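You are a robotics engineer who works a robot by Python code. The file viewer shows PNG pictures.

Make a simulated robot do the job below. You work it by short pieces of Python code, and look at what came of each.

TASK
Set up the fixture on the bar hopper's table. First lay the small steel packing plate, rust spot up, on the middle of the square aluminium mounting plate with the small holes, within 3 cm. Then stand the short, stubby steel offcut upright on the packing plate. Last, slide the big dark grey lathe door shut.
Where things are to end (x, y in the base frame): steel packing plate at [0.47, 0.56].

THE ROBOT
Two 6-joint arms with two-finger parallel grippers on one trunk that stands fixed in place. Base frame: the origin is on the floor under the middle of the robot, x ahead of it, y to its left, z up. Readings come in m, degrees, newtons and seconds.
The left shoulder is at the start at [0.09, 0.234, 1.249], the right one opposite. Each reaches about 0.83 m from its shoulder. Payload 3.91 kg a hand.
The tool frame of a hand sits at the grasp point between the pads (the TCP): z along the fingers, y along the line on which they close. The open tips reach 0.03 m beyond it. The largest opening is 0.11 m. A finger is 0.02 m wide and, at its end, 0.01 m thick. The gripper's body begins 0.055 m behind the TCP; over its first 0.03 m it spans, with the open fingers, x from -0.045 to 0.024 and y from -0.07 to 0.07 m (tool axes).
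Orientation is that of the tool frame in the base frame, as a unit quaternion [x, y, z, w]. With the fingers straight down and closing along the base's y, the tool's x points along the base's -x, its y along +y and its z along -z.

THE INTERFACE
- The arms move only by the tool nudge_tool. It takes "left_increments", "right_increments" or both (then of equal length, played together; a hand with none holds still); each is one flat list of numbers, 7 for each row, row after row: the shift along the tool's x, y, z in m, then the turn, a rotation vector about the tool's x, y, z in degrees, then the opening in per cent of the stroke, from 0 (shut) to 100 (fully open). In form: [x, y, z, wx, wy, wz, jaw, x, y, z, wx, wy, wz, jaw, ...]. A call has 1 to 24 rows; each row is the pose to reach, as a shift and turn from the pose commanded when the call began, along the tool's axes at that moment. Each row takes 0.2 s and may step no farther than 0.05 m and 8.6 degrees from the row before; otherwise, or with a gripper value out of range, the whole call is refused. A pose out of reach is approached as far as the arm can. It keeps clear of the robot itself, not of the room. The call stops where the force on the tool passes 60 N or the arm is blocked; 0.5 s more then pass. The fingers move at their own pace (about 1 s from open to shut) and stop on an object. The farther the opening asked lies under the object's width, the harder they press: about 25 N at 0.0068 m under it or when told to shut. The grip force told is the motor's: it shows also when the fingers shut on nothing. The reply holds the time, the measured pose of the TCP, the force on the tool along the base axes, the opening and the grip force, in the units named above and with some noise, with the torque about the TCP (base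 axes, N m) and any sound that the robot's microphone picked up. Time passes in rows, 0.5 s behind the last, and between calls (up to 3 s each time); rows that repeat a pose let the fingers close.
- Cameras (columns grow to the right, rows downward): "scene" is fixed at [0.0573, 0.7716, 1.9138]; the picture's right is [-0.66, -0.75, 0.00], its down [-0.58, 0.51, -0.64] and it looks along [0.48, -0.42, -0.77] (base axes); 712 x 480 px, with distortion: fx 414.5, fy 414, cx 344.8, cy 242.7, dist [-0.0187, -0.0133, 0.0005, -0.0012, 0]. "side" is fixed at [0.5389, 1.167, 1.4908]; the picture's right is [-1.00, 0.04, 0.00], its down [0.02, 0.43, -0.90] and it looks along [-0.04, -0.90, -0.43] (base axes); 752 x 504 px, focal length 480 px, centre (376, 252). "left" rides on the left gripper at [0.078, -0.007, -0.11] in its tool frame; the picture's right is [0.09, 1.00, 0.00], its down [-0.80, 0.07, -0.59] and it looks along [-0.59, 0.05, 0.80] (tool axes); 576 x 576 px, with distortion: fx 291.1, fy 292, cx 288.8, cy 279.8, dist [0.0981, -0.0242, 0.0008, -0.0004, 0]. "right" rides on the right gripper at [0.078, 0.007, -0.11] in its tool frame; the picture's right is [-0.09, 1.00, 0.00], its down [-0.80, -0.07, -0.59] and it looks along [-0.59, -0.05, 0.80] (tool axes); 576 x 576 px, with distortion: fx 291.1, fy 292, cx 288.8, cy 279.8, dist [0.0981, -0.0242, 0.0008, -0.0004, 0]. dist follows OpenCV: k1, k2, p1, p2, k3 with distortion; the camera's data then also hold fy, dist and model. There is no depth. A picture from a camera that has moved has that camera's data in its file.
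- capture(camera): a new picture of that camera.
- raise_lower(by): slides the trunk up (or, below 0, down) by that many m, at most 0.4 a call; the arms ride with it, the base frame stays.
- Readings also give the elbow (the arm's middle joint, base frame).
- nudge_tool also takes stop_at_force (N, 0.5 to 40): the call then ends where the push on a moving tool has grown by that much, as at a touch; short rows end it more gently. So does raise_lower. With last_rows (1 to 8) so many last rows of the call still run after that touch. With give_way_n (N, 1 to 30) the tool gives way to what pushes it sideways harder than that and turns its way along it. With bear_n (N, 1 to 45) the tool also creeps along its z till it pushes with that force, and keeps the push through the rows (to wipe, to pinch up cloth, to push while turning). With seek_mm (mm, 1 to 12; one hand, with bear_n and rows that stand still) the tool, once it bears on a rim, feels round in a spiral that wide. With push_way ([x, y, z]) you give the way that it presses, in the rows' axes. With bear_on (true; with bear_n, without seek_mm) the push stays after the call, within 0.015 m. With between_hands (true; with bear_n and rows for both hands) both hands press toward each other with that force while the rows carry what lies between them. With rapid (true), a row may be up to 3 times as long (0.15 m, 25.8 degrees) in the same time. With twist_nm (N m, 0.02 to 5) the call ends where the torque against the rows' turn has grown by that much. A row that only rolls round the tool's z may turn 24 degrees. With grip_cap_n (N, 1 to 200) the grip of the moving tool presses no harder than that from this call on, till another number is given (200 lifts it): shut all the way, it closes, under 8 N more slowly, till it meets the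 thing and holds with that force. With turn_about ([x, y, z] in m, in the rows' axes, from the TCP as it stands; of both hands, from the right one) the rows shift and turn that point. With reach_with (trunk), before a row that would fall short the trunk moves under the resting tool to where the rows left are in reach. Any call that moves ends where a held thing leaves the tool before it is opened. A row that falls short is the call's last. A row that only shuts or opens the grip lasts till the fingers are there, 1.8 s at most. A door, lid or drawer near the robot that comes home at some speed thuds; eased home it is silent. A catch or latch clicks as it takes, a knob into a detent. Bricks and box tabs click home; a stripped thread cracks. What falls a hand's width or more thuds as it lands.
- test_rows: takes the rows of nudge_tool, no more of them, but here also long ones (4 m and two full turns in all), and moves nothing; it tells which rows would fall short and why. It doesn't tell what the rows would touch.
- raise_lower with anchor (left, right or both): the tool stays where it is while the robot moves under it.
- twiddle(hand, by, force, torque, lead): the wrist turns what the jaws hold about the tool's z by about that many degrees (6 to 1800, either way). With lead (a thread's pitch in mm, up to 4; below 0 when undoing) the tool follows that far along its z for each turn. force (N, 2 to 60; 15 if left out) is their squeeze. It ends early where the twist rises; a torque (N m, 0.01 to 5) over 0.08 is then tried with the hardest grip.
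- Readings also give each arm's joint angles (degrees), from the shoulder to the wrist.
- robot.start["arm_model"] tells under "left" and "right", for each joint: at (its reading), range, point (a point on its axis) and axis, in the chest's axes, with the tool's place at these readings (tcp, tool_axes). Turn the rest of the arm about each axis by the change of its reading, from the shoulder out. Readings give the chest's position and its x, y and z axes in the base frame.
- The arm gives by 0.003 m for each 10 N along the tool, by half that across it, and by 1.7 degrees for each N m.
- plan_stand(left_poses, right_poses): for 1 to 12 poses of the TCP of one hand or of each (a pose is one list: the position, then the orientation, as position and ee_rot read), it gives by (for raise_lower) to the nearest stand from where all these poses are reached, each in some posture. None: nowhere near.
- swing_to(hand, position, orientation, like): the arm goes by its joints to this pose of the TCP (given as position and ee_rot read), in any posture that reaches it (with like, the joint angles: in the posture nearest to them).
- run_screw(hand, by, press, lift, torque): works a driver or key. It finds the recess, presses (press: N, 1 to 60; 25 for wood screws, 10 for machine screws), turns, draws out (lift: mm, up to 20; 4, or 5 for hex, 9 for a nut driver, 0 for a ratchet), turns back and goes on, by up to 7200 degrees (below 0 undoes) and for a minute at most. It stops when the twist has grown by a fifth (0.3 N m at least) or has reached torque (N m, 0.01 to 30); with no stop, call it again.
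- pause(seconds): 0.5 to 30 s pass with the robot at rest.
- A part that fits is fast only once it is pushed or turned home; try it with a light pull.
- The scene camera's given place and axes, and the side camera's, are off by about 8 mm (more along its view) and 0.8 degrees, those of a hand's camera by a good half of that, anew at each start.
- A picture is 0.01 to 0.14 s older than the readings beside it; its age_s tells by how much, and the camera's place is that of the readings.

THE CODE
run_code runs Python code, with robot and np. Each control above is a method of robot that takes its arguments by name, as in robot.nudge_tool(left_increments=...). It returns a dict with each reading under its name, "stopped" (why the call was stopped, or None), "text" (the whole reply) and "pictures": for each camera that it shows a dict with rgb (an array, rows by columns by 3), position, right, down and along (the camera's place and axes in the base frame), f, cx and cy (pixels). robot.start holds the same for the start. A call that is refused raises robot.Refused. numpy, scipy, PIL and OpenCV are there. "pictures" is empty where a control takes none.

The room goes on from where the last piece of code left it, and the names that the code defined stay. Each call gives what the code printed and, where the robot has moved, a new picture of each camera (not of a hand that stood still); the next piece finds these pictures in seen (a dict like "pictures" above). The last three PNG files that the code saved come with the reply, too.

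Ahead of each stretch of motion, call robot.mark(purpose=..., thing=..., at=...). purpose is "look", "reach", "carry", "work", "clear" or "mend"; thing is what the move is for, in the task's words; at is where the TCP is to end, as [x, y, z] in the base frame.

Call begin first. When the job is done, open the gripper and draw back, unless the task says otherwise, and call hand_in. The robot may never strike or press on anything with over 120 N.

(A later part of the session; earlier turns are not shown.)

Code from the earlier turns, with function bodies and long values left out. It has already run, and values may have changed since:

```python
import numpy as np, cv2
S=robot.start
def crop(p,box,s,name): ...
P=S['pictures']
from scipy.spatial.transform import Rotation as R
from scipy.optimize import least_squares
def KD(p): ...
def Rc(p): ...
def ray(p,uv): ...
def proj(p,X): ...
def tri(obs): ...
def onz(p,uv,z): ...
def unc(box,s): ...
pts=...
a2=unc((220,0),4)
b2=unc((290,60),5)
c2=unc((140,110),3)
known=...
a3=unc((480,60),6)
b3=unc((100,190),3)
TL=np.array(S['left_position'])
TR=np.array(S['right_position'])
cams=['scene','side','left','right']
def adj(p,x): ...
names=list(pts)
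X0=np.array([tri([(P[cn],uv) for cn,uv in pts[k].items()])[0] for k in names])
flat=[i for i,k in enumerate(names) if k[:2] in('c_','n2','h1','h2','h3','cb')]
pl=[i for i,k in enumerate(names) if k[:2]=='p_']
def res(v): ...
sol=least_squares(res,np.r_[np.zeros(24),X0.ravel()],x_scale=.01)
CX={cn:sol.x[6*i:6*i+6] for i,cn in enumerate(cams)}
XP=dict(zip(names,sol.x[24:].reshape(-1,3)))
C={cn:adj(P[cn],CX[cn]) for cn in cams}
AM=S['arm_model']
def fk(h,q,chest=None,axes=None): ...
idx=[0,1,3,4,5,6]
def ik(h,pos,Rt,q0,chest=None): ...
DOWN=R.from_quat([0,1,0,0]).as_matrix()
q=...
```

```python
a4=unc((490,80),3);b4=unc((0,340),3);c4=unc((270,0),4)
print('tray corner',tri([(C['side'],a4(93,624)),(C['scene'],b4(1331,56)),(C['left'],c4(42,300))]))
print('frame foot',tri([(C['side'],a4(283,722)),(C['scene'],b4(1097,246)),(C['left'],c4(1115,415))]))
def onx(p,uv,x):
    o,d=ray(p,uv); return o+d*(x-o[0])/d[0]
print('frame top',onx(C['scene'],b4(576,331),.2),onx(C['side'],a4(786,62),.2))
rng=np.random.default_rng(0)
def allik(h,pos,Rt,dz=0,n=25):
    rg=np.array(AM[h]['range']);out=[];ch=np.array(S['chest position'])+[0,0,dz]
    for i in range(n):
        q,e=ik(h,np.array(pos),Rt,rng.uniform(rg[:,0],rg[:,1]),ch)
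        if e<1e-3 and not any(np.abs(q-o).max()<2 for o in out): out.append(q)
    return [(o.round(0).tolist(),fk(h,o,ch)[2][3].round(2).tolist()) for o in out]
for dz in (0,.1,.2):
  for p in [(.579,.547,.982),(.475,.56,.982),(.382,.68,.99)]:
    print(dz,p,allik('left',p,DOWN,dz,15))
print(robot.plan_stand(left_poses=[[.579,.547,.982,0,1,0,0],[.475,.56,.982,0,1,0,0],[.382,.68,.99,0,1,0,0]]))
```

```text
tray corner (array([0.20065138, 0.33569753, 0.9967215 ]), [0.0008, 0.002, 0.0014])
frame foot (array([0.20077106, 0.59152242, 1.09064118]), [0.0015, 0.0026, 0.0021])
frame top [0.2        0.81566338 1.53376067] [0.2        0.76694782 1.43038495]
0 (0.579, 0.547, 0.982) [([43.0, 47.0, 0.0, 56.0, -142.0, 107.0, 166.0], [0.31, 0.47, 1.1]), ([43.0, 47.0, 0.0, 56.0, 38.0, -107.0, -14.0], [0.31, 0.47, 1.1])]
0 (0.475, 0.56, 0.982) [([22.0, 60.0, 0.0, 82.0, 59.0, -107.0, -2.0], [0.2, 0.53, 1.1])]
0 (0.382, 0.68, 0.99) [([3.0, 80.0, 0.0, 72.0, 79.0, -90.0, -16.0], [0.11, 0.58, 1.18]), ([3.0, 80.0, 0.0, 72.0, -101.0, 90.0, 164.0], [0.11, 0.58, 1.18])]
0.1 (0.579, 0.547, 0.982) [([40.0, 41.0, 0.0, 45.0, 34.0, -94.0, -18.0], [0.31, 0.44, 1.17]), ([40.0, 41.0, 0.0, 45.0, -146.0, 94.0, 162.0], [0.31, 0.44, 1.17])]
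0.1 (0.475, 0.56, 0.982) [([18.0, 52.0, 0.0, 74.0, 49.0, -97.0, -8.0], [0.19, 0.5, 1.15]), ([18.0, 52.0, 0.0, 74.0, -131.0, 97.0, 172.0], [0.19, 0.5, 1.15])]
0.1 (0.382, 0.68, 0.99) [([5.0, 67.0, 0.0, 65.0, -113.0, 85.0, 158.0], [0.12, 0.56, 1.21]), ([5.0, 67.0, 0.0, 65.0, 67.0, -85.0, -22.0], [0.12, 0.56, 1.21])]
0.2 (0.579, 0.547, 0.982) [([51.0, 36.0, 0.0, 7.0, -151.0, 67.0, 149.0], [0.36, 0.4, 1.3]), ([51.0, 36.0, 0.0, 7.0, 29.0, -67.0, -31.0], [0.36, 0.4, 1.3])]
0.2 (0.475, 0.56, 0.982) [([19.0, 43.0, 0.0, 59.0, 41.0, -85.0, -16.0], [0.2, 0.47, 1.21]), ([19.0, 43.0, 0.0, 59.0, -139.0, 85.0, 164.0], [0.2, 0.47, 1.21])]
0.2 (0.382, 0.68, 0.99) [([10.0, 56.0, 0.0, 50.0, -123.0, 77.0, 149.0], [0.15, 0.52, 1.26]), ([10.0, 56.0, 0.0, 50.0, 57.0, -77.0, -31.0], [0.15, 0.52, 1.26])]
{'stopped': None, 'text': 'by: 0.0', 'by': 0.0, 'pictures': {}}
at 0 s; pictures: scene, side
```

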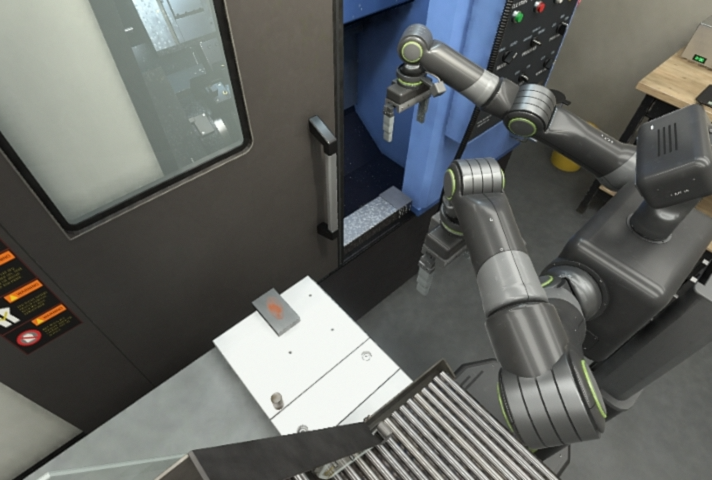

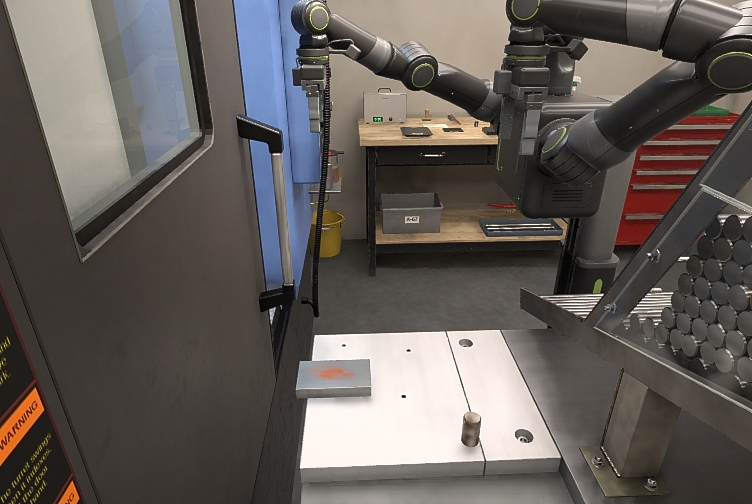

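```python
def Rz(d): return R.from_euler('z',d,degrees=True).as_matrix()
def Ry(d): return R.from_euler('y',d,degrees=True).as_matrix()
def Rx(d): return R.from_euler('x',d,degrees=True).as_matrix()
poly=np.array([[.336,.9],[.336,.997],[.59,1.091],[.816,1.534],[1.2,1.534],[1.2,.9]],np.float32)
def dhop(p):
    d=max(0,-cv2.pointPolygonTest(poly*1000,(float(p[1]*1000),float(p[2]*1000)),True)/1000)
    return np.hypot(d,max(0,p[0]-.203))
def clear(h,q,ch):
    T,Rm,ps=fk(h,q,ch);o={}
    for nm,A,B,r in(('up',ps[1],ps[3],.048),('el',ps[3],ps[3],.075),('fore',ps[3],ps[4],.045),('fore2',ps[4],ps[5],.045),('hand',ps[5],T-Rm[:,2]*.07,.075),('cam',T+Rm@[.09,0,-.13],T+Rm@[.09,0,-.13],.04)):
        o[nm]=min(dhop(A+(B-A)*t) for t in np.linspace(0,1,12))-r
    k=min(o,key=o.get);return k,round(o[k],3)
CH0=np.array(S['chest position'])
R180=Rz(180)@DOWN
for dz in (-.2,-.1):
  for p in [(.579,.547,.982),(.475,.56,.982)]:
    print(dz,p,allik('left',p,R180,dz,12))
for dz in (.12,.15,.17,.19):
  ch=CH0+[0,0,dz]
  for p,Rt in [((.579,.547,.982),R180),((.475,.56,.982),R180),((.475,.56,1.03),R180),((.475,.56,1.08),R180),((.382,.68,.99),R180),((.382,.68,1.05),R180),((.382,.68,.99),Rx(20)@Rz(90)@DOWN),((.382,.68,1.05),Rx(20)@Rz(90)@DOWN),((.382,.68,.99),Ry(20)@R180),((.382,.68,1.05),Ry(20)@R180),((.475,.56,1.01),Ry(20)@R180)]:
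    q,e=ik('left',np.array(p),Rt,[20,50,0,60,-130,90,-30],ch);print(dz,p,q.round(0),round(e,4),fk('left',q,ch)[2][3].round(3),clear('left',q,ch))
```

```text
-0.2 (0.579, 0.547, 0.982) []
-0.2 (0.475, 0.56, 0.982) [([-38.0, 143.0, 0.0, 75.0, -28.0, 66.0, -20.0], [0.22, 0.46, 1.27]), ([-38.0, 144.0, 0.0, 75.0, 152.0, -66.0, 160.0], [0.22, 0.46, 1.27])]
-0.1 (0.579, 0.547, 0.982) []
-0.1 (0.475, 0.56, 0.982) []
0.12 (0.579, 0.547, 0.982) [  40.   40.    0.   42. -147.   90.  -20.] 0.0 [0.309 0.439 1.187] ('el', np.float64(0.103))
0.12 (0.475, 0.56, 0.982) [  18.   50.    0.   72. -132.   95.  -10.] 0.0 [0.191 0.497 1.159] ('el', np.float64(0.021))
0.12 (0.475, 0.56, 1.03) [  19.   54.    0.   77. -128.  100.   -6.] 0.0 [0.191 0.513 1.181] ('el', np.float64(0.034))
0.12 (0.475, 0.56, 1.08) [  21.   58.    0.   80. -123.  105.   -3.] 0.0 [0.193 0.528 1.206] ('el', np.float64(0.033))
0.12 (0.382, 0.68, 0.99) [   6.   65.    0.   63. -115.   84.  -23.] 0.0 [0.124 0.551 1.219] ('fore2', np.float64(-0.011))
0.12 (0.382, 0.68, 1.05) [   4.   72.    0.   69. -108.   87.  -19.] 0.0 [0.114 0.568 1.259] ('fore2', np.float64(-0.001))
0.12 (0.382, 0.68, 0.99) [   0.   62.    0.   78. -137.   82.  -98.] 0.0 [0.102 0.545 1.203] ('fore2', np.float64(0.004))
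0.12 (0.382, 0.68, 1.05) [  -1.   71.    0.   84. -129.   85.  -95.] 0.0 [0.096 0.566 1.25 ] ('fore2', np.float64(0.016))
0.12 (0.382, 0.68, 0.99) [  23.   57.    0.   46. -138.  103.  -31.] 0.0 [0.206 0.52  1.202] ('el', np.float64(0.038))
0.12 (0.382, 0.68, 1.05) [  22.   62.    0.   54. -133.  111.  -28.] 0.0 [0.193 0.538 1.226] ('el', np.float64(0.033))
0.12 (0.475, 0.56, 1.01) [  32.   45.    0.   56. -146.  115.  -17.] 0.0 [0.264 0.469 1.175] ('el', np.float64(0.06))
0.15 (0.579, 0.547, 0.982) [  41.   39.    0.   35. -148.   85.  -22.] 0.0 [0.316 0.43  1.216] ('el', np.float64(0.131))
0.15 (0.475, 0.56, 0.982) [  18.   47.    0.   68. -135.   92.  -12.] 0.0 [0.194 0.487 1.178] ('el', np.float64(0.042))
0.15 (0.475, 0.56, 1.03) [  18.   51.    0.   74. -131.   97.   -8.] 0.0 [0.191 0.504 1.197] ('el', np.float64(0.05))
0.15 (0.475, 0.56, 1.08) [  19.   56.    0.   78. -126.  102.   -5.] 0.0 [0.191 0.519 1.221] ('el', np.float64(0.047))
0.15 (0.382, 0.68, 0.99) [   7.   61.    0.   59. -118.   82.  -26.] 0.0 [0.132 0.541 1.231] ('fore2', np.float64(-0.001))
0.15 (0.382, 0.68, 1.05) [   5.   68.    0.   66. -112.   86.  -21.] 0.0 [0.119 0.56  1.269] ('fore2', np.float64(0.006))
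0.15 (0.382, 0.68, 0.99) [   1.   58.    0.   74. -141.   79. -100.] 0.0 [0.107 0.534 1.213] ('fore2', np.float64(0.013))
0.15 (0.382, 0.68, 1.05) [  -0.   66.    0.   81. -133.   84.  -96.] 0.0 [0.099 0.556 1.256] ('fore2', np.float64(0.023))
0.15 (0.382, 0.68, 0.99) [  25.   54.    0.   39. -141.   98.  -33.] 0.0 [0.217 0.51  1.223] ('el', np.float64(0.057))
0.15 (0.382, 0.68, 1.05) [  22.   59.    0.   50. -136.  107.  -29.] 0.0 [0.199 0.53  1.243] ('el', np.float64(0.048))
0.15 (0.475, 0.56, 1.01) [  32.   43.    0.   52. -148.  110.  -19.] 0.0 [0.267 0.46  1.197] ('el', np.float64(0.083))
0.17 (0.579, 0.547, 0.982) [  43.   38.    0.   29. -149.   80.  -24.] 0.0 [0.325 0.423 1.238] ('el', np.float64(0.156))
0.17 (0.475, 0.56, 0.982) [  18.   45.    0.   65. -136.   89.  -13.] 0.0 [0.196 0.479 1.191] ('el', np.float64(0.057))
0.17 (0.475, 0.56, 1.03) [  18.   50.    0.   71. -132.   95.  -10.] 0.0 [0.191 0.497 1.208] ('el', np.float64(0.061))
0.17 (0.475, 0.56, 1.08) [  19.   54.    0.   77. -128.  100.   -6.] 0.0 [0.191 0.513 1.231] ('el', np.float64(0.057))
0.17 (0.382, 0.68, 0.99) [   8.   59.    0.   56. -120.   80.  -27.] 0.0 [0.138 0.534 1.24 ] ('fore2', np.float64(0.007))
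0.17 (0.382, 0.68, 1.05) [   5.   66.    0.   64. -114.   85.  -22.] 0.0 [0.122 0.554 1.275] ('fore2', np.float64(0.012))
0.17 (0.382, 0.68, 0.99) [   2.   56.    0.   71. -143.   77. -101.] 0.0 [0.11  0.525 1.221] ('fore2', np.float64(0.02))
0.17 (0.382, 0.68, 1.05) [   0.   64.    0.   79. -136.   82.  -97.] 0.0 [0.101 0.549 1.26 ] ('fore2', np.float64(0.028))
0.17 (0.382, 0.68, 0.99) [  26.   52.    0.   34. -144.   95.  -35.] 0.0 [0.228 0.502 1.239] ('fore', np.float64(0.07))
0.17 (0.382, 0.68, 1.05) [  23.   58.    0.   47. -137.  104.  -31.] 0.0 [0.203 0.524 1.256] ('fore', np.float64(0.058))
0.17 (0.475, 0.56, 1.01) [  32.   42.    0.   48. -150.  107.  -20.] 0.0 [0.27  0.454 1.213] ('el', np.float64(0.1))
0.19 (0.579, 0.547, 0.982) [  46.   36.    0.   19. -150.   74.  -27.] 0.0 [0.339 0.414 1.269] ('el', np.float64(0.19))
0.19 (0.475, 0.56, 0.982) [  18.   44.    0.   61. -138.   87.  -15.] 0.0 [0.2   0.472 1.205] ('el', np.float64(0.072))
0.19 (0.475, 0.56, 1.03) [  18.   48.    0.   69. -134.   93.  -11.] 0.0 [0.193 0.49  1.221] ('el', np.float64(0.073))
0.19 (0.475, 0.56, 1.08) [  18.   52.    0.   75. -130.   98.   -8.] 0.0 [0.191 0.507 1.241] ('el', np.float64(0.067))
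0.19 (0.382, 0.68, 0.99) [  10.   57.    0.   52. -122.   78.  -30.] 0.0 [0.146 0.526 1.25 ] ('fore2', np.float64(0.015))
0.19 (0.382, 0.68, 1.05) [   6.   64.    0.   62. -116.   83.  -24.] 0.0 [0.127 0.548 1.283] ('fore2', np.float64(0.018))
0.19 (0.382, 0.68, 0.99) [   3.   54.    0.   68. -145.   75. -103.] 0.0 [0.115 0.517 1.23 ] ('fore2', np.float64(0.027))
0.19 (0.382, 0.68, 1.05) [   1.   61.    0.   77. -138.   81.  -99.] 0.0 [0.103 0.541 1.266] ('fore2', np.float64(0.033))
0.19 (0.382, 0.68, 0.99) [  29.   51.    0.   27. -146.   90.  -38.] 0.0 [0.243 0.494 1.259] ('fore', np.float64(0.085))
0.19 (0.382, 0.68, 1.05) [  23.   56.    0.   44. -139.  102.  -32.] 0.0 [0.21  0.517 1.269] ('fore', np.float64(0.067))
0.19 (0.475, 0.56, 1.01) [  33.   41.    0.   44. -151.  104.  -21.] 0.0 [0.275 0.447 1.231] ('el', np.float64(0.119))
at 0 s; pictures: none, as the robot has not moved
```

```python
ch=CH0+[0,0,.17]
q0=np.array(S['left_joint angles'])
for Rt,g in((R180,[40,45,0,50,-145,90,-20]),(DOWN,[40,45,0,50,35,-90,-20])):
    q1,e=ik('left',np.array([.572,.547,1.08]),Rt,g,ch);print(q1.round(1),e)
    for t in np.linspace(0,1,11):
        q=q0+(q1-q0)*t;T,Rm,ps=fk('left',q,ch)
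        print(round(t,1),T.round(3),Rm[:,2].round(2),'cam',(T+Rm@[.1,0,-.13]).round(2),'el',ps[3].round(2),clear('left',q,ch))
```

```text
[  38.7   43.6    0.    52.2 -143.7   98.6  -15.9] 1.5362627308119998e-14
0.0 [0.251 0.348 1.497] [ 0.  0. -1.] cam [0.15 0.35 1.63] el [0.01 0.5  1.63] ('el', np.float64(0.249))
0.1 [0.305 0.383 1.507] [ 0.16 -0.04 -0.99] cam [0.19 0.36 1.62] el [0.04 0.53 1.6 ] ('el', np.float64(0.207))
0.2 [0.356 0.421 1.51 ] [ 0.29 -0.07 -0.96] cam [0.24 0.38 1.61] el [0.07 0.55 1.56] ('el', np.float64(0.17))
0.3 [0.405 0.463 1.502] [ 0.38 -0.09 -0.92] cam [0.29 0.4  1.6 ] el [0.1  0.57 1.52] ('el', np.float64(0.138))
0.4 [0.45  0.505 1.479] [ 0.44 -0.09 -0.89] cam [0.36 0.42 1.59] el [0.14 0.58 1.48] ('el', np.float64(0.113))
0.5 [0.49  0.543 1.44 ] [ 0.47 -0.08 -0.88] cam [0.43 0.45 1.56] el [0.17 0.58 1.44] ('el', np.float64(0.094))
0.6 [0.525 0.572 1.386] [ 0.45 -0.06 -0.89] cam [0.5  0.49 1.52] el [0.2  0.57 1.39] ('el', np.float64(0.083))
0.7 [0.552 0.589 1.318] [ 0.39 -0.04 -0.92] cam [0.56 0.52 1.47] el [0.23 0.55 1.35] ('el', np.float64(0.081))
0.8 [0.569 0.592 1.241] [ 0.29 -0.03 -0.96] cam [0.61 0.54 1.39] el [0.25 0.53 1.31] ('el', np.float64(0.091))
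0.9 [0.576 0.577 1.16 ] [ 0.16 -0.01 -0.99] cam [0.65 0.55 1.3 ] el [0.28 0.49 1.28] ('el', np.float64(0.11))
1.0 [0.572 0.547 1.08 ] [ 0. -0. -1.] cam [0.67 0.55 1.21] el [0.3  0.46 1.24] ('el', np.float64(0.135))
[ 38.8  43.6   0.   52.1  36.3 -98.5 -16. ] 1.631864060243848e-14
0.0 [0.251 0.348 1.497] [ 0.  0. -1.] cam [0.15 0.35 1.63] el [0.01 0.5  1.63] ('el', np.float64(0.249))
0.1 [0.322 0.301 1.533] [ 0.25 -0.47 -0.85] cam [0.19 0.34 1.63] el [0.04 0.53 1.6 ] ('el', np.float64(0.207))
0.2 [0.385 0.287 1.606] [ 0.44 -0.78 -0.45] cam [0.24 0.34 1.67] el [0.07 0.55 1.56] ('el', np.float64(0.17))
0.3 [0.444 0.326 1.685] [ 0.59 -0.81  0.04] cam [0.29 0.38 1.72] el [0.1  0.57 1.52] ('el', np.float64(0.138))
0.4 [0.499 0.416 1.733] [ 0.7  -0.56  0.44] cam [0.34 0.47 1.75] el [0.14 0.58 1.48] ('el', np.float64(0.113))
0.5 [0.553 0.534 1.721] [ 0.8  -0.13  0.59] cam [0.39 0.58 1.72] el [0.17 0.58 1.44] ('el', np.float64(0.094))
0.6 [0.6   0.643 1.639] [0.84 0.31 0.44] cam [0.44 0.67 1.63] el [0.2  0.57 1.39] ('el', np.float64(0.083))
0.7 [0.632 0.708 1.5  ] [0.81 0.58 0.04] cam [0.47 0.71 1.5 ] el [0.23 0.55 1.35] ('el', np.float64(0.082))
0.8 [0.64  0.71  1.336] [ 0.66  0.59 -0.46] cam [0.48 0.7  1.37] el [0.25 0.53 1.31] ('el', np.float64(0.092))
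0.9 [0.619 0.649 1.186] [ 0.38  0.36 -0.85] cam [0.48 0.63 1.27] el [0.28 0.49 1.28] ('el', np.float64(0.111))
1.0 [0.572 0.547 1.08 ] [-0.  0. -1.] cam [0.47 0.55 1.21] el [0.3  0.46 1.24] ('el', np.float64(0.136))
at 0 s; pictures: none, as the robot has not moved
```

```python
def show(r,keys=None):
    print(r['text'])
robot.mark(purpose="reach",thing="steel packing plate",at=[0.579,0.547,0.982])
r=robot.raise_lower(by=0.17);show(r)
if r['stopped'] is None:
    r=robot.swing_to(hand='left',position=[0.579,0.547,1.06],orientation=[1,0,0,0],like=[39,43,0,48,-145,96,-17]);show(r)
```

```text
clock: 2.5
left_position: [0.2559, 0.3496, 1.4945]
left_ee_rot: [0.0, 1.0, -0.001, 0.0]
left_ft_force: [0.0, -1.0, 0.2]
left_moment: [0.02, 0.01, -0.03]
left_grip_width: 0.1101
left_grasp_force: 0.0
left_joint angles: [36.6, 131.6, 0.0, 125.7, -35.8, 97.6, -145.0]
left_elbow: [0.0086, 0.5016, 1.6349]
right_position: [0.6206, 0.0732, 1.4773]
right_ee_rot: [0.0, 1.0, 0.0, -0.002]
right_ft_force: [0.0, 0.2, 0.8]
right_moment: [0.01, 0.0, 0.0]
right_grip_width: 0.11
right_grasp_force: 0.1
right_joint angles: [116.0, -6.9, 0.0, 7.8, 25.1, -114.8, 31.9]
right_elbow: [0.3772, -0.0676, 1.5631]
trunk travel left (down, up): [-0.91, 0.03]
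chest position: [0.0052, 0.004, 1.4146]
chest axes: [[1.0, 0.0, -0.0036], [0.0, 1.0, -0.0025], [0.0036, 0.0025, 1.0]]
clock: 6.3
left_position: [0.5796, 0.5491, 1.0585]
left_ee_rot: [1.0, -0.001, -0.001, 0.0]
left_ft_force: [0.9, 0.7, -0.2]
left_moment: [-0.05, 0.04, 0.03]
left_grip_width: 0.1101
left_grasp_force: 0.0
left_joint angles: [38.8, 42.4, 0.0, 49.5, -144.8, 95.8, -17.0]
left_elbow: [0.3017, 0.4511, 1.2389]
right_position: [0.6213, 0.0732, 1.4789]
right_ee_rot: [0.0, 1.0, 0.0, -0.002]
right_ft_force: [-0.3, 0.0, 0.3]
right_moment: [-0.05, -0.01, 0.03]
right_grip_width: 0.11
right_grasp_force: 0.1
right_joint angles: [116.5, -6.9, 0.0, 7.3, 25.2, -114.7, 31.8]
right_elbow: [0.381, -0.0637, 1.5671]
trunk travel left (down, up): [-0.91, 0.03]
chest position: [0.0077, 0.0039, 1.4149]
chest axes: [[1.0, 0.0, -0.0049], [0.0, 1.0, -0.0027], [0.0049, 0.0027, 1.0]]
at 6 s; pictures: scene, right, left, side
```

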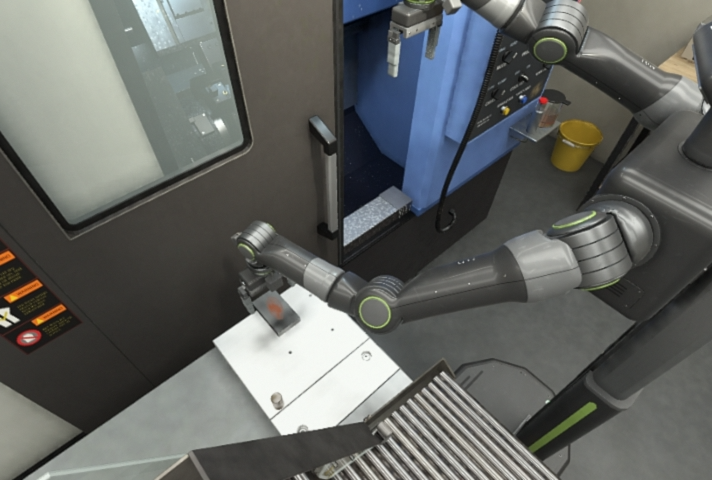

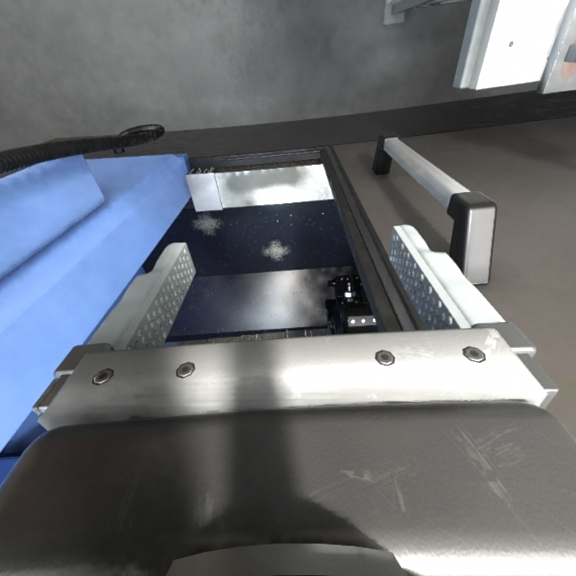

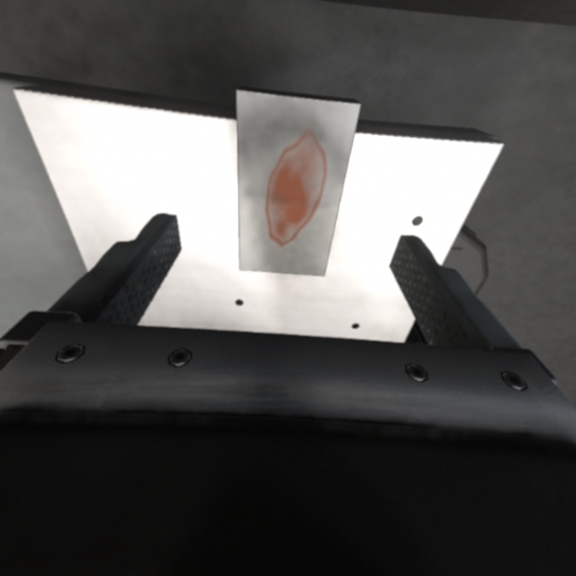

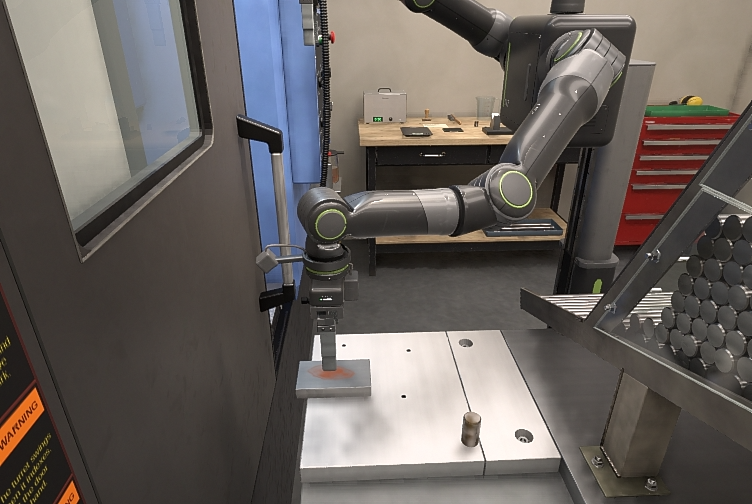

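```python
P1=dict(seen); L1=adj(P1['left'],CX['left'])
ob={'p_far_left':(236.5,89.5),'p_far_right':(360.5,103.5),'p_near_left':(239.5,269.5),'p_near_right':(325,275.5),'c_far_left':(13.5,89.5),'c_far_right':(503.5,143.5),'h1':(417.5,220.5),'h2':(355,325.5),'h3':(239,302)}
for k,uv in ob.items():
    print(k,proj(L1,XP[k])[0].round(1),uv,onz(L1,uv,XP[k][2]).round(4),tri([(L1,uv)]+[(C[cn],w) for cn,w in pts[k].items()]))
crop(P1['left'],(200,70,440,340),4,'a.png')
crop(P1['side'],(280,280,400,410),7,'b.png')
T=np.array(r['left_position'])
print(proj(C['side'],[T+[0,.061,-.03],T+[0,-.055,-.03]]))
```

```text
p_far_left [236.   84.6] (236.5, 89.5) [0.6361 0.5815 0.9687] (array([0.63739545, 0.58161921, 0.96981016]), [0.0012, 0.001, 0.0001, 0.0012])
p_far_right [363.6  98. ] (360.5, 103.5) [0.6359 0.5135 0.9686] (array([0.6373234 , 0.51300242, 0.96972952]), [0.0015, 0.001, 0.0004, 0.0007])
p_near_left [241.7 268.6] (239.5, 269.5) [0.5185 0.5821 0.9684] (array([0.51929951, 0.58098835, 0.96865682]), [0.0011, 0.0004, 0.0007, 0.0015])
p_near_right [325.6 275.1] (325, 275.5) [0.5188 0.5133 0.9684] (array([0.51914566, 0.51310386, 0.96832413]), [0.0004, 0.0004, 0.0007, 0.0008])
c_far_left [ 7.  85.3] (13.5, 89.5) [0.6192 0.7112 0.9488] (array([0.62033522, 0.71302661, 0.9480223 ]), [0.0017, 0.0006, 0.0013])
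c_far_right [510.2 139.9] (503.5, 143.5) [0.6184 0.4126 0.9486] (array([0.61996706, 0.41034532, 0.94854977]), [0.0025, 0.0008, 0.0017, 0.001])
h1 [420.1 218.6] (417.5, 220.5) [0.5628 0.447  0.9488] (array([0.56388038, 0.4462776 , 0.94944405]), [0.0014, 0.0005, 0.0005, 0.0007])
h2 [357.1 325.5] (355, 325.5) [0.4463 0.4689 0.9489] (array([0.44630365, 0.46749256, 0.94933287]), [0.0015, 0.0006, 0.0008, 0.0004])
h3 [239.9 301.8] (239, 302) [0.467  0.5857 0.9488] (array([0.46734076, 0.58537816, 0.94939203]), [0.0003, 0.0001, 0.0002])
[[330.4114056  369.55651664]
 [332.84282091 324.54458234]]
at 6 s; pictures: a.png, b.png
```

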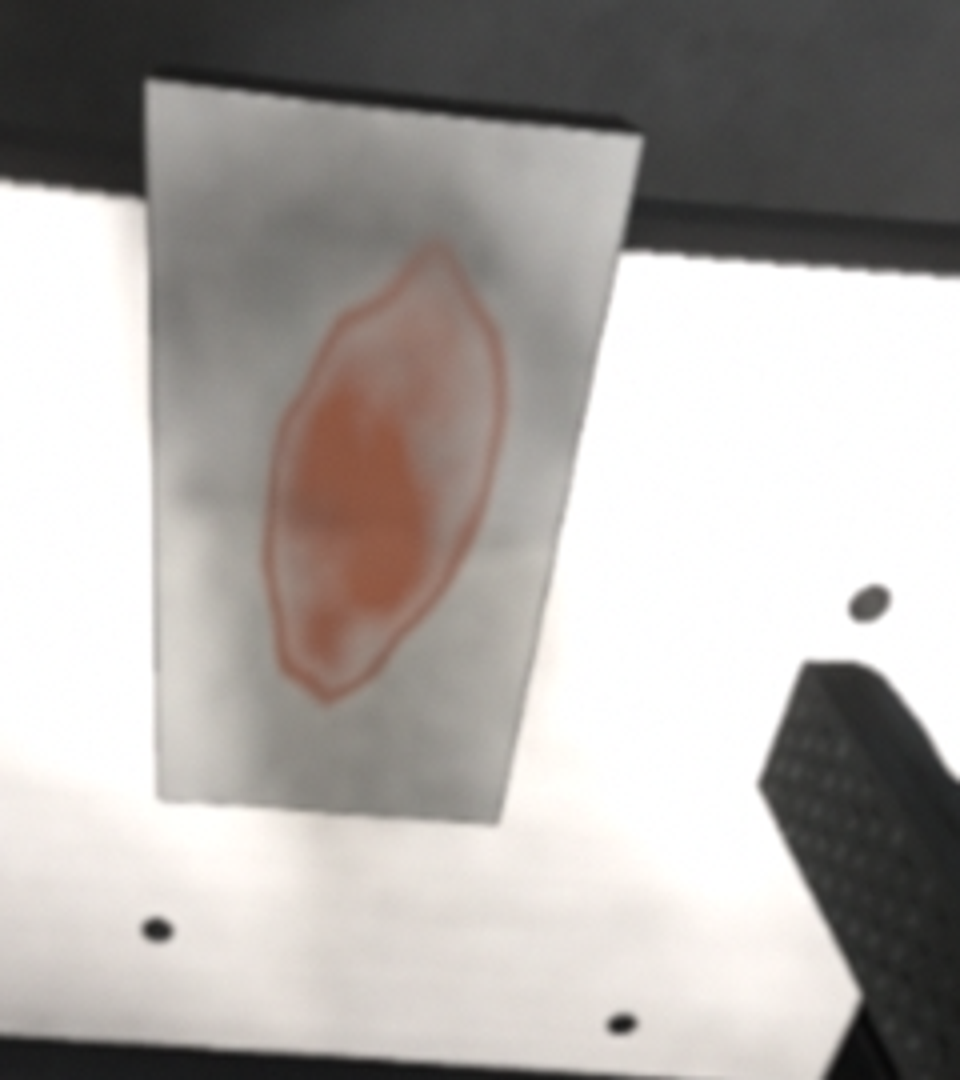

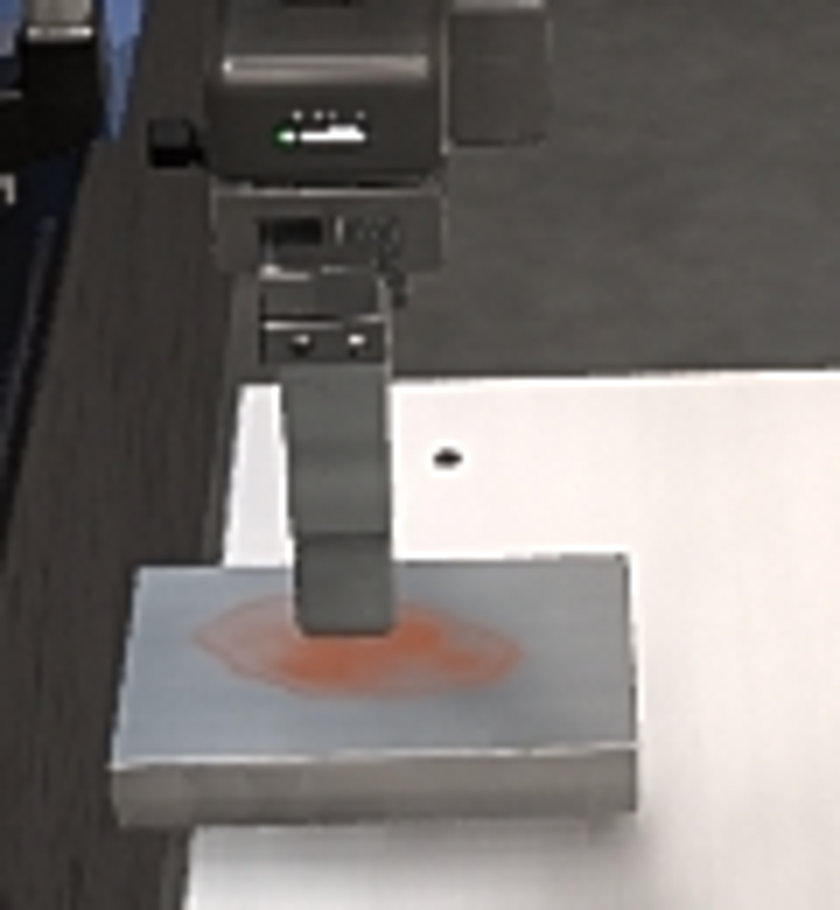

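```python
from scipy.spatial.transform import Slerp
CMD={'left':(np.array([.579,.547,1.06]),R180)}
def rows_from(h,poses):
    p0,R0=CMD[h];out=[]
    for p,Rm,j in poses:
        out+=list(R0.T@(np.array(p)-p0))+list(np.degrees(R.from_matrix(R0.T@Rm).as_rotvec()))+[j]
    return [float(x) for x in out]
def ease(n): 
    t=np.arange(1,n+1)/n;return t*t*(3-2*t)
def line(pa,Ra,ja,pb,Rb,jb,n):
    sl=Slerp([0,1],R.from_matrix([Ra,Rb]))
    return [(np.array(pa)+(np.array(pb)-pa)*s,sl(s).as_matrix(),ja+(jb-ja)*s) for s in ease(n)]
def brief(r,h):
    print('stopped:',r['stopped'],{k:r[k] for k in r if k.startswith(h) or k in('clock','chest position') or 'sound' in k})
def go(h,poses,**kw):
    r=robot.nudge_tool(**{h+'_increments':rows_from(h,poses)},**kw)
    if r['stopped'] is None: CMD[h]=(np.array(poses[-1][0]),poses[-1][1])
    else: CMD[h]=(np.array(r[h+'_position']),R.from_quat(r[h+'_ee_rot']).as_matrix())
    print('\n'.join(l for l in r['text'].split('\n') if not l.startswith(('right_' if h=='left' else 'left_','chest axes','trunk'))));return r
G=np.array([.578,.547,.982])
ps=line(*CMD['left'],100,G,R180,82,7)
t=robot.test_rows(left_increments=rows_from('left',ps));print(t['text'])
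```

```text
every row is in reach
at 6 s; pictures: scene, side
```

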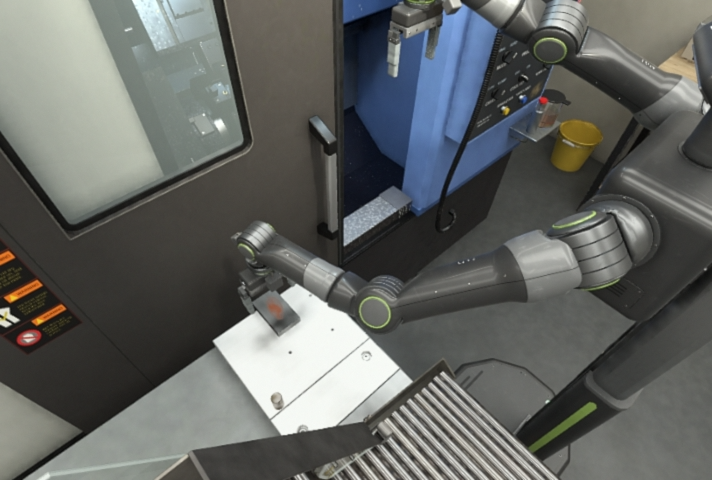

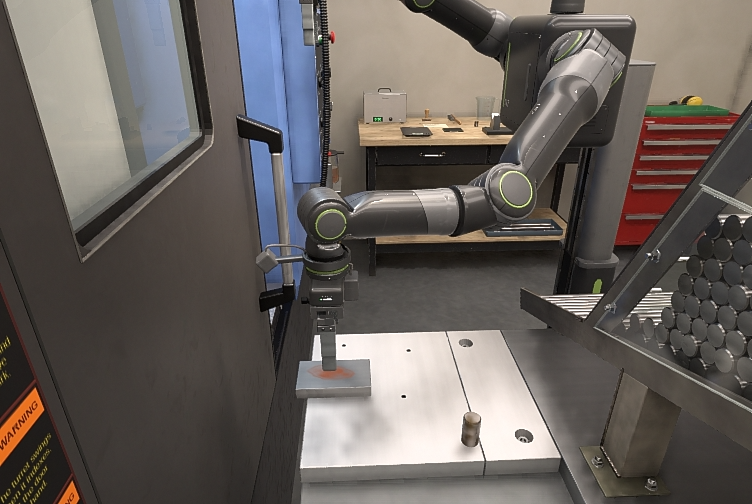

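```python
r=go('left',ps+[(G,R180,0)])
```

```text
clock: 9.8
left_position: [0.5813, 0.548, 0.981]
left_ee_rot: [1.0, 0.002, -0.002, 0.0]
left_ft_force: [-0.5, -3.1, 0.4]
left_moment: [-0.21, -0.22, -0.14]
left_grip_width: 0.0696
left_grasp_force: 25.0
left_joint angles: [41.4, 37.9, 0.0, 31.7, -148.5, 81.5, -22.9]
left_elbow: [0.3169, 0.4276, 1.2336]
left joints allow a turn about the tool's z of: [140.0, -190.0]
chest position: [0.008, 0.0034, 1.4146]
at 10 s; pictures: scene, left, side
```

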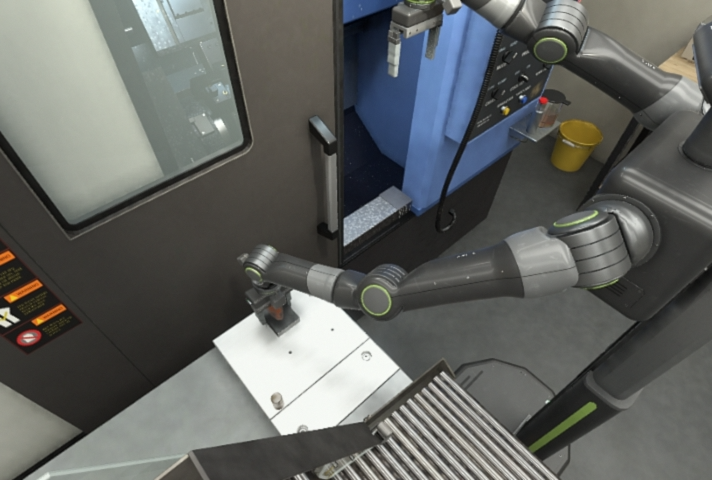

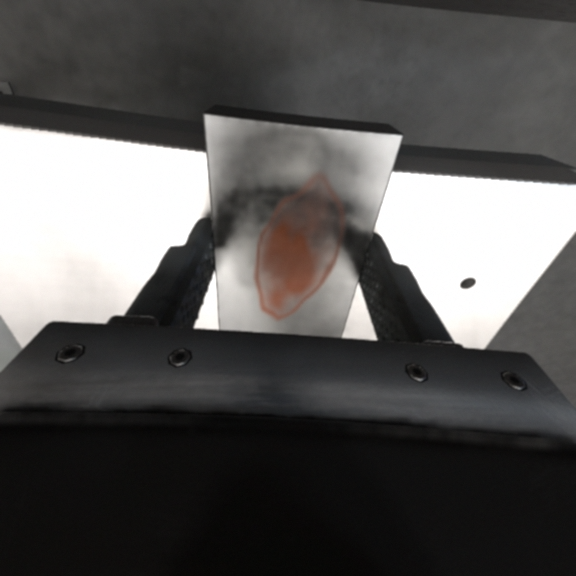

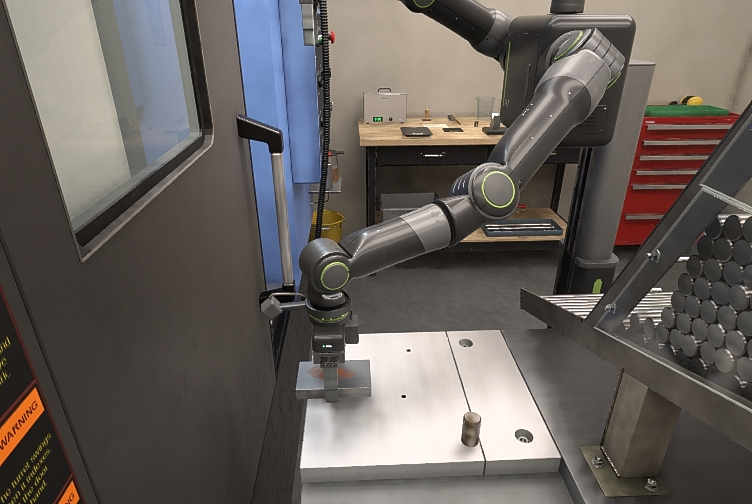

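```python
def bez(Ps,n):
    Ps=np.array(Ps,float);out=[]
    for s in ease(n):
        Q=Ps.copy()
        while len(Q)>1: Q=Q[:-1]*(1-s)+Q[1:]*s
        out.append(Q[0])
    return out
D=np.array([.474,.560,.982])
robot.mark(purpose="carry",thing="steel packing plate",at=D.tolist())
ps=[(p,R180,0) for p in bez([G,G+[0,0,.05],D+[0,0,.055],D+[0,0,.012]],14)]
r=go('left',ps)
```

```text
clock: 13.8
left_position: [0.4741, 0.5584, 0.9935]
left_ee_rot: [1.0, 0.002, -0.002, 0.0]
left_ft_force: [-0.6, 0.7, -12.6]
left_moment: [0.04, -0.06, -0.01]
left_grip_width: 0.0699
left_grasp_force: 24.9
left_joint angles: [16.0, 47.2, 0.0, 69.9, -134.6, 91.5, -10.5]
left_elbow: [0.1836, 0.4866, 1.1962]
left joints allow a turn about the tool's z of: [160.0, -180.0]
chest position: [0.0079, 0.0057, 1.4148]
at 14 s; pictures: scene, left, side
```

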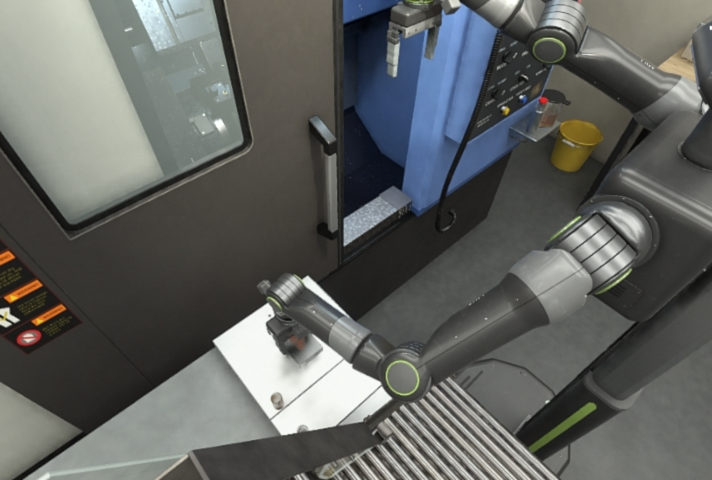

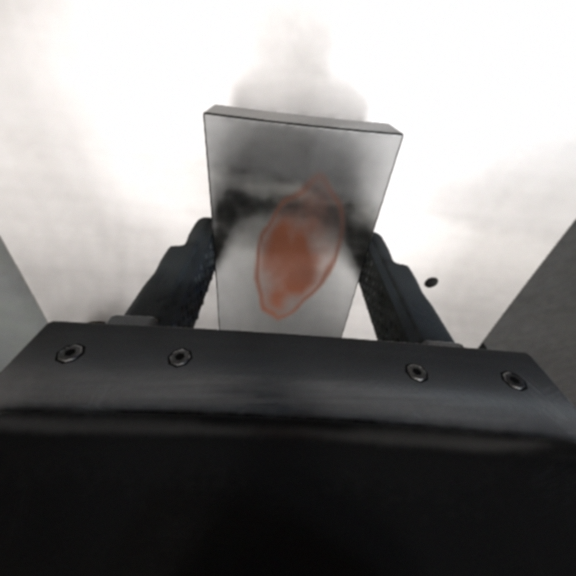

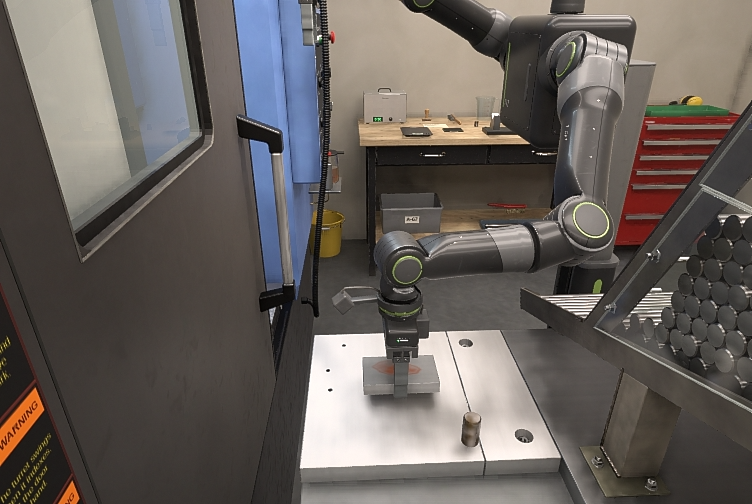

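```python
ps=[(D+[0,0,dz],R180,0) for dz in (.008,.004,.0015,0,-.0015,-.003,-.004)]
r=go('left',ps,stop_at_force=8)
```

```text
clock: 15.5
left_position: [0.4735, 0.5593, 0.9804]
left_ee_rot: [1.0, 0.002, -0.003, 0.0]
left_ft_force: [-0.9, 0.7, -7.4]
left_moment: [-0.15, 0.21, -0.03]
left_grip_width: 0.0699
left_grasp_force: 24.5
left_joint angles: [16.5, 45.9, 0.0, 67.3, -136.0, 89.8, -11.9]
left_elbow: [0.19, 0.4821, 1.1872]
left joints allow a turn about the tool's z of: [160.0, -180.0]
chest position: [0.0079, 0.0058, 1.4156]
at 16 s; pictures: scene, left, side
```

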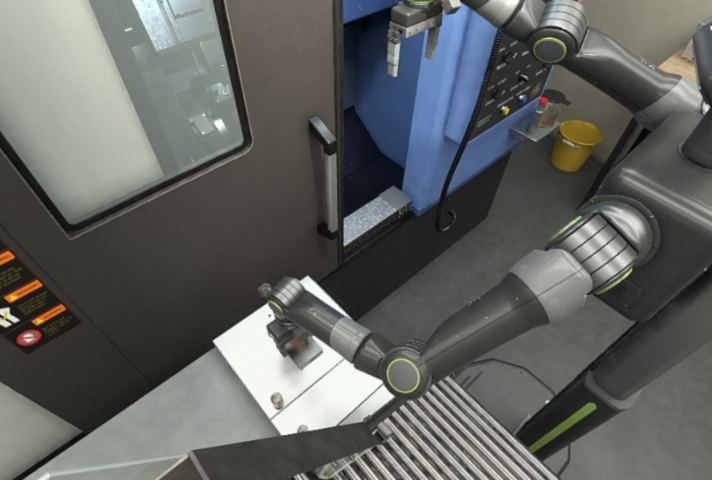

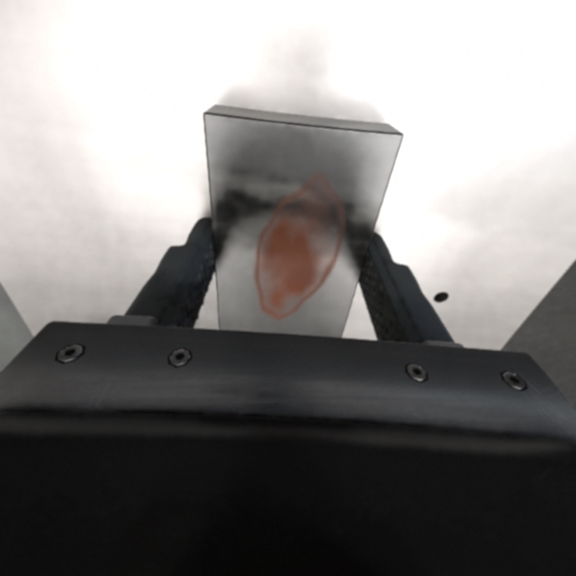

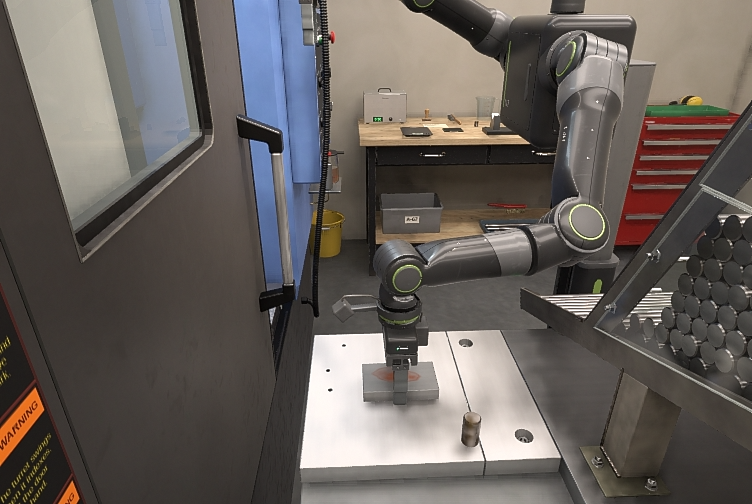

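```python
RT=Ry(18)@R180
GO=np.array([.3865,.680,.989]); PRE=GO-RT[:,2]*.055
p0=CMD['left'][0]
n=13
pp=bez([p0,p0+[0,0,.085],PRE+[.02,-.05,.035],PRE],n)
ss=ease(n)
ps=[(p,Ry(18*np.clip((s-.08)/.85,0,1))@R180,85-25*np.clip((s-.3)/.7,0,1)) for p,s in zip(pp,ss)]
ch=np.array(r['chest position']);q=r['left_joint angles']
for p,Rm,j in ps+[(GO,RT,60)]:
    q,e=ik('left',p-[.005,.003,-.003],Rm,q,ch);print(p.round(3),round(j),q.round(0),round(e,4),clear('left',q,ch))
```

```text
[0.474 0.56  0.982] 85 [  16.   46.    0.   69. -135.   90.  -11.] 0.0 ('el', np.float64(0.054))
[0.473 0.561 0.993] 85 [  15.   47.    0.   70. -134.   91.  -11.] 0.0 ('el', np.float64(0.056))
[0.471 0.564 1.009] 85 [  16.   49.    0.   71. -133.   94.  -10.] 0.0 ('el', np.float64(0.059))
[0.467 0.57  1.025] 85 [  17.   50.    0.   72. -132.   97.  -10.] 0.0 ('el', np.float64(0.057))
[0.46 0.58 1.04] 84 [  17.   52.    0.   71. -131.  100.  -11.] 0.0 ('el', np.float64(0.055))
[0.451 0.593 1.051] 80 [  18.   54.    0.   70. -130.  103.  -12.] 0.0 ('el', np.float64(0.054))
[0.441 0.61  1.057] 76 [  18.   55.    0.   67. -130.  104.  -14.] 0.0 ('el', np.float64(0.053))
[0.43  0.627 1.059] 72 [  19.   56.    0.   64. -131.  105.  -18.] 0.0 ('el', np.float64(0.053))
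[0.421 0.644 1.057] 68 [  20.   57.    0.   59. -132.  105.  -21.] 0.0 ('el', np.float64(0.054))
[0.413 0.659 1.053] 65 [  22.   57.    0.   55. -135.  105.  -25.] 0.0 ('el', np.float64(0.056))
[0.408 0.67  1.047] 62 [  23.   57.    0.   50. -137.  104.  -28.] 0.0 ('el', np.float64(0.058))
[0.405 0.677 1.043] 61 [  23.   57.    0.   48. -137.  103.  -29.] 0.0 ('el', np.float64(0.059))
[0.403 0.68  1.041] 60 [  24.   57.    0.   47. -138.  103.  -30.] 0.0 ('el', np.float64(0.06))
[0.386 0.68  0.989] 60 [  22.   53.    0.   42. -139.   96.  -32.] 0.0 ('fore', np.float64(0.054))
at 16 s; pictures: none, as the robot has not moved
```

```python
robot.mark(purpose="clear",thing="steel packing plate",at=p0.round(3).tolist())
r=go('left',[(p0,R180,85)])
if r['left_grip_width']>.085:
    robot.mark(purpose="reach",thing="steel offcut",at=GO.tolist())
    r=go('left',ps)
```

```text
clock: 17.6
left_position: [0.4736, 0.559, 0.9804]
left_ee_rot: [1.0, 0.002, -0.003, 0.0]
left_ft_force: [-0.1, -0.4, 1.1]
left_mean force: [0.2, 0.14, -2.02]
left_moment: [0.02, -0.02, -0.01]
left_grip_width: 0.0938
left_grasp_force: 0.0
left_joint angles: [16.8, 45.7, 0.0, 66.5, -136.1, 89.6, -12.3]
left_elbow: [0.1877, 0.4828, 1.1917]
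left joints allow a turn about the tool's z of: [150.0, -180.0]
chest position: [0.0052, 0.0025, 1.4157]
clock: 21.6
left_position: [0.4031, 0.6805, 1.0396]
left_ee_rot: [0.987, 0.001, -0.159, 0.001]
left_ft_force: [-0.2, 0.3, 0.6]
left_moment: [0.0, 0.01, -0.01]
left_grip_width: 0.0654
left_grasp_force: 0.0
left_joint angles: [25.3, 56.1, 0.0, 44.3, -139.0, 102.0, -31.2]
left_elbow: [0.215, 0.5164, 1.2569]
left joints allow a turn about the tool's z of: [140.0, -200.0]
chest position: [0.0055, 0.0048, 1.4168]
at 22 s; pictures: scene, left, side
```

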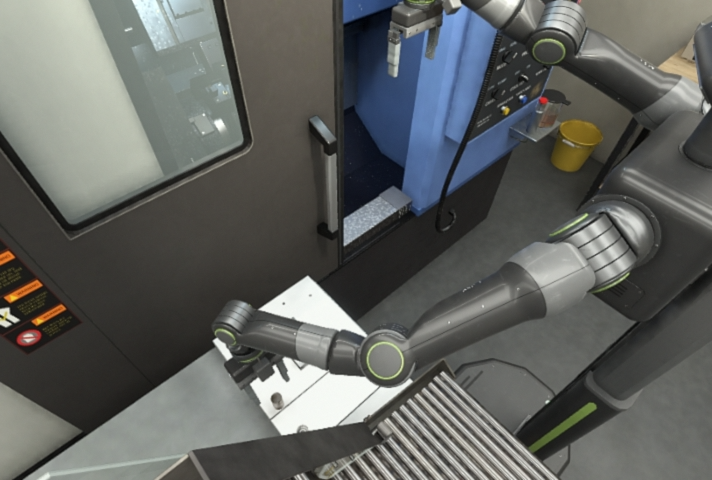

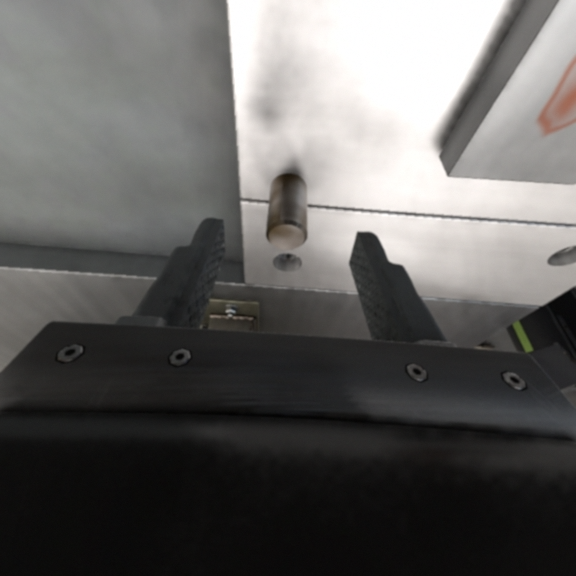

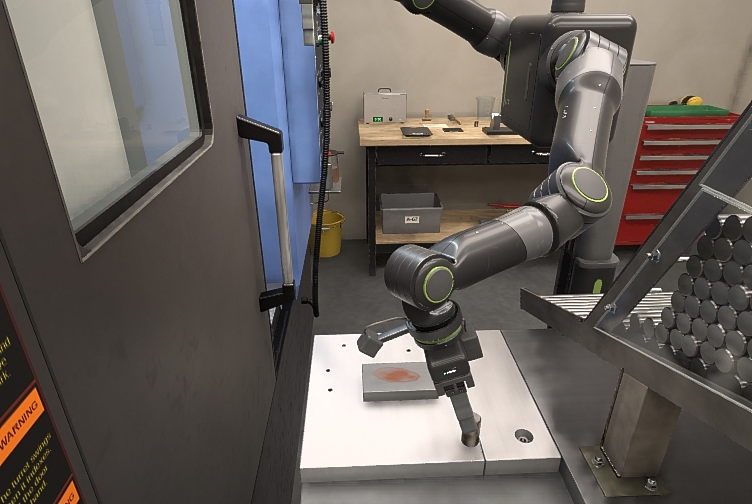

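```python
P2=dict(seen);L2=adj(P2['left'],CX['left'])
crop(P2['left'],(230,150,350,280),7,'a.png')
crop(P2['side'],(340,340,510,460),6,'b.png')
print(proj(L2,[XP['o_top'],XP['cb2'],XP['c_near_left']]))
print(onz(L2,(286,236),.9945),tri([(L2,(286,236))]+[(C[cn],w) for cn,w in pts['o_top'].items()]))
print('plate corner',onz(L2,(448,176),.9686),onz(C['side'],(363,391.5),.9686),onz(C['side'],(362.5,364),.9686))
```

```text
[[285.29579423 232.2434617 ]
 [286.2820571  259.71566342]
 [238.51922883 194.83403402]]
[0.37919786 0.67951218 0.9945    ] (array([0.38198085, 0.67994507, 0.99549621]), [0.0013, 0.001, 0.0013, 0.0011])
plate corner [0.40896027 0.59216163 0.9686    ] [0.53193688 0.5925956  0.9686    ] [0.53107701 0.52597576 0.9686    ]
at 22 s; pictures: a.png, b.png
```

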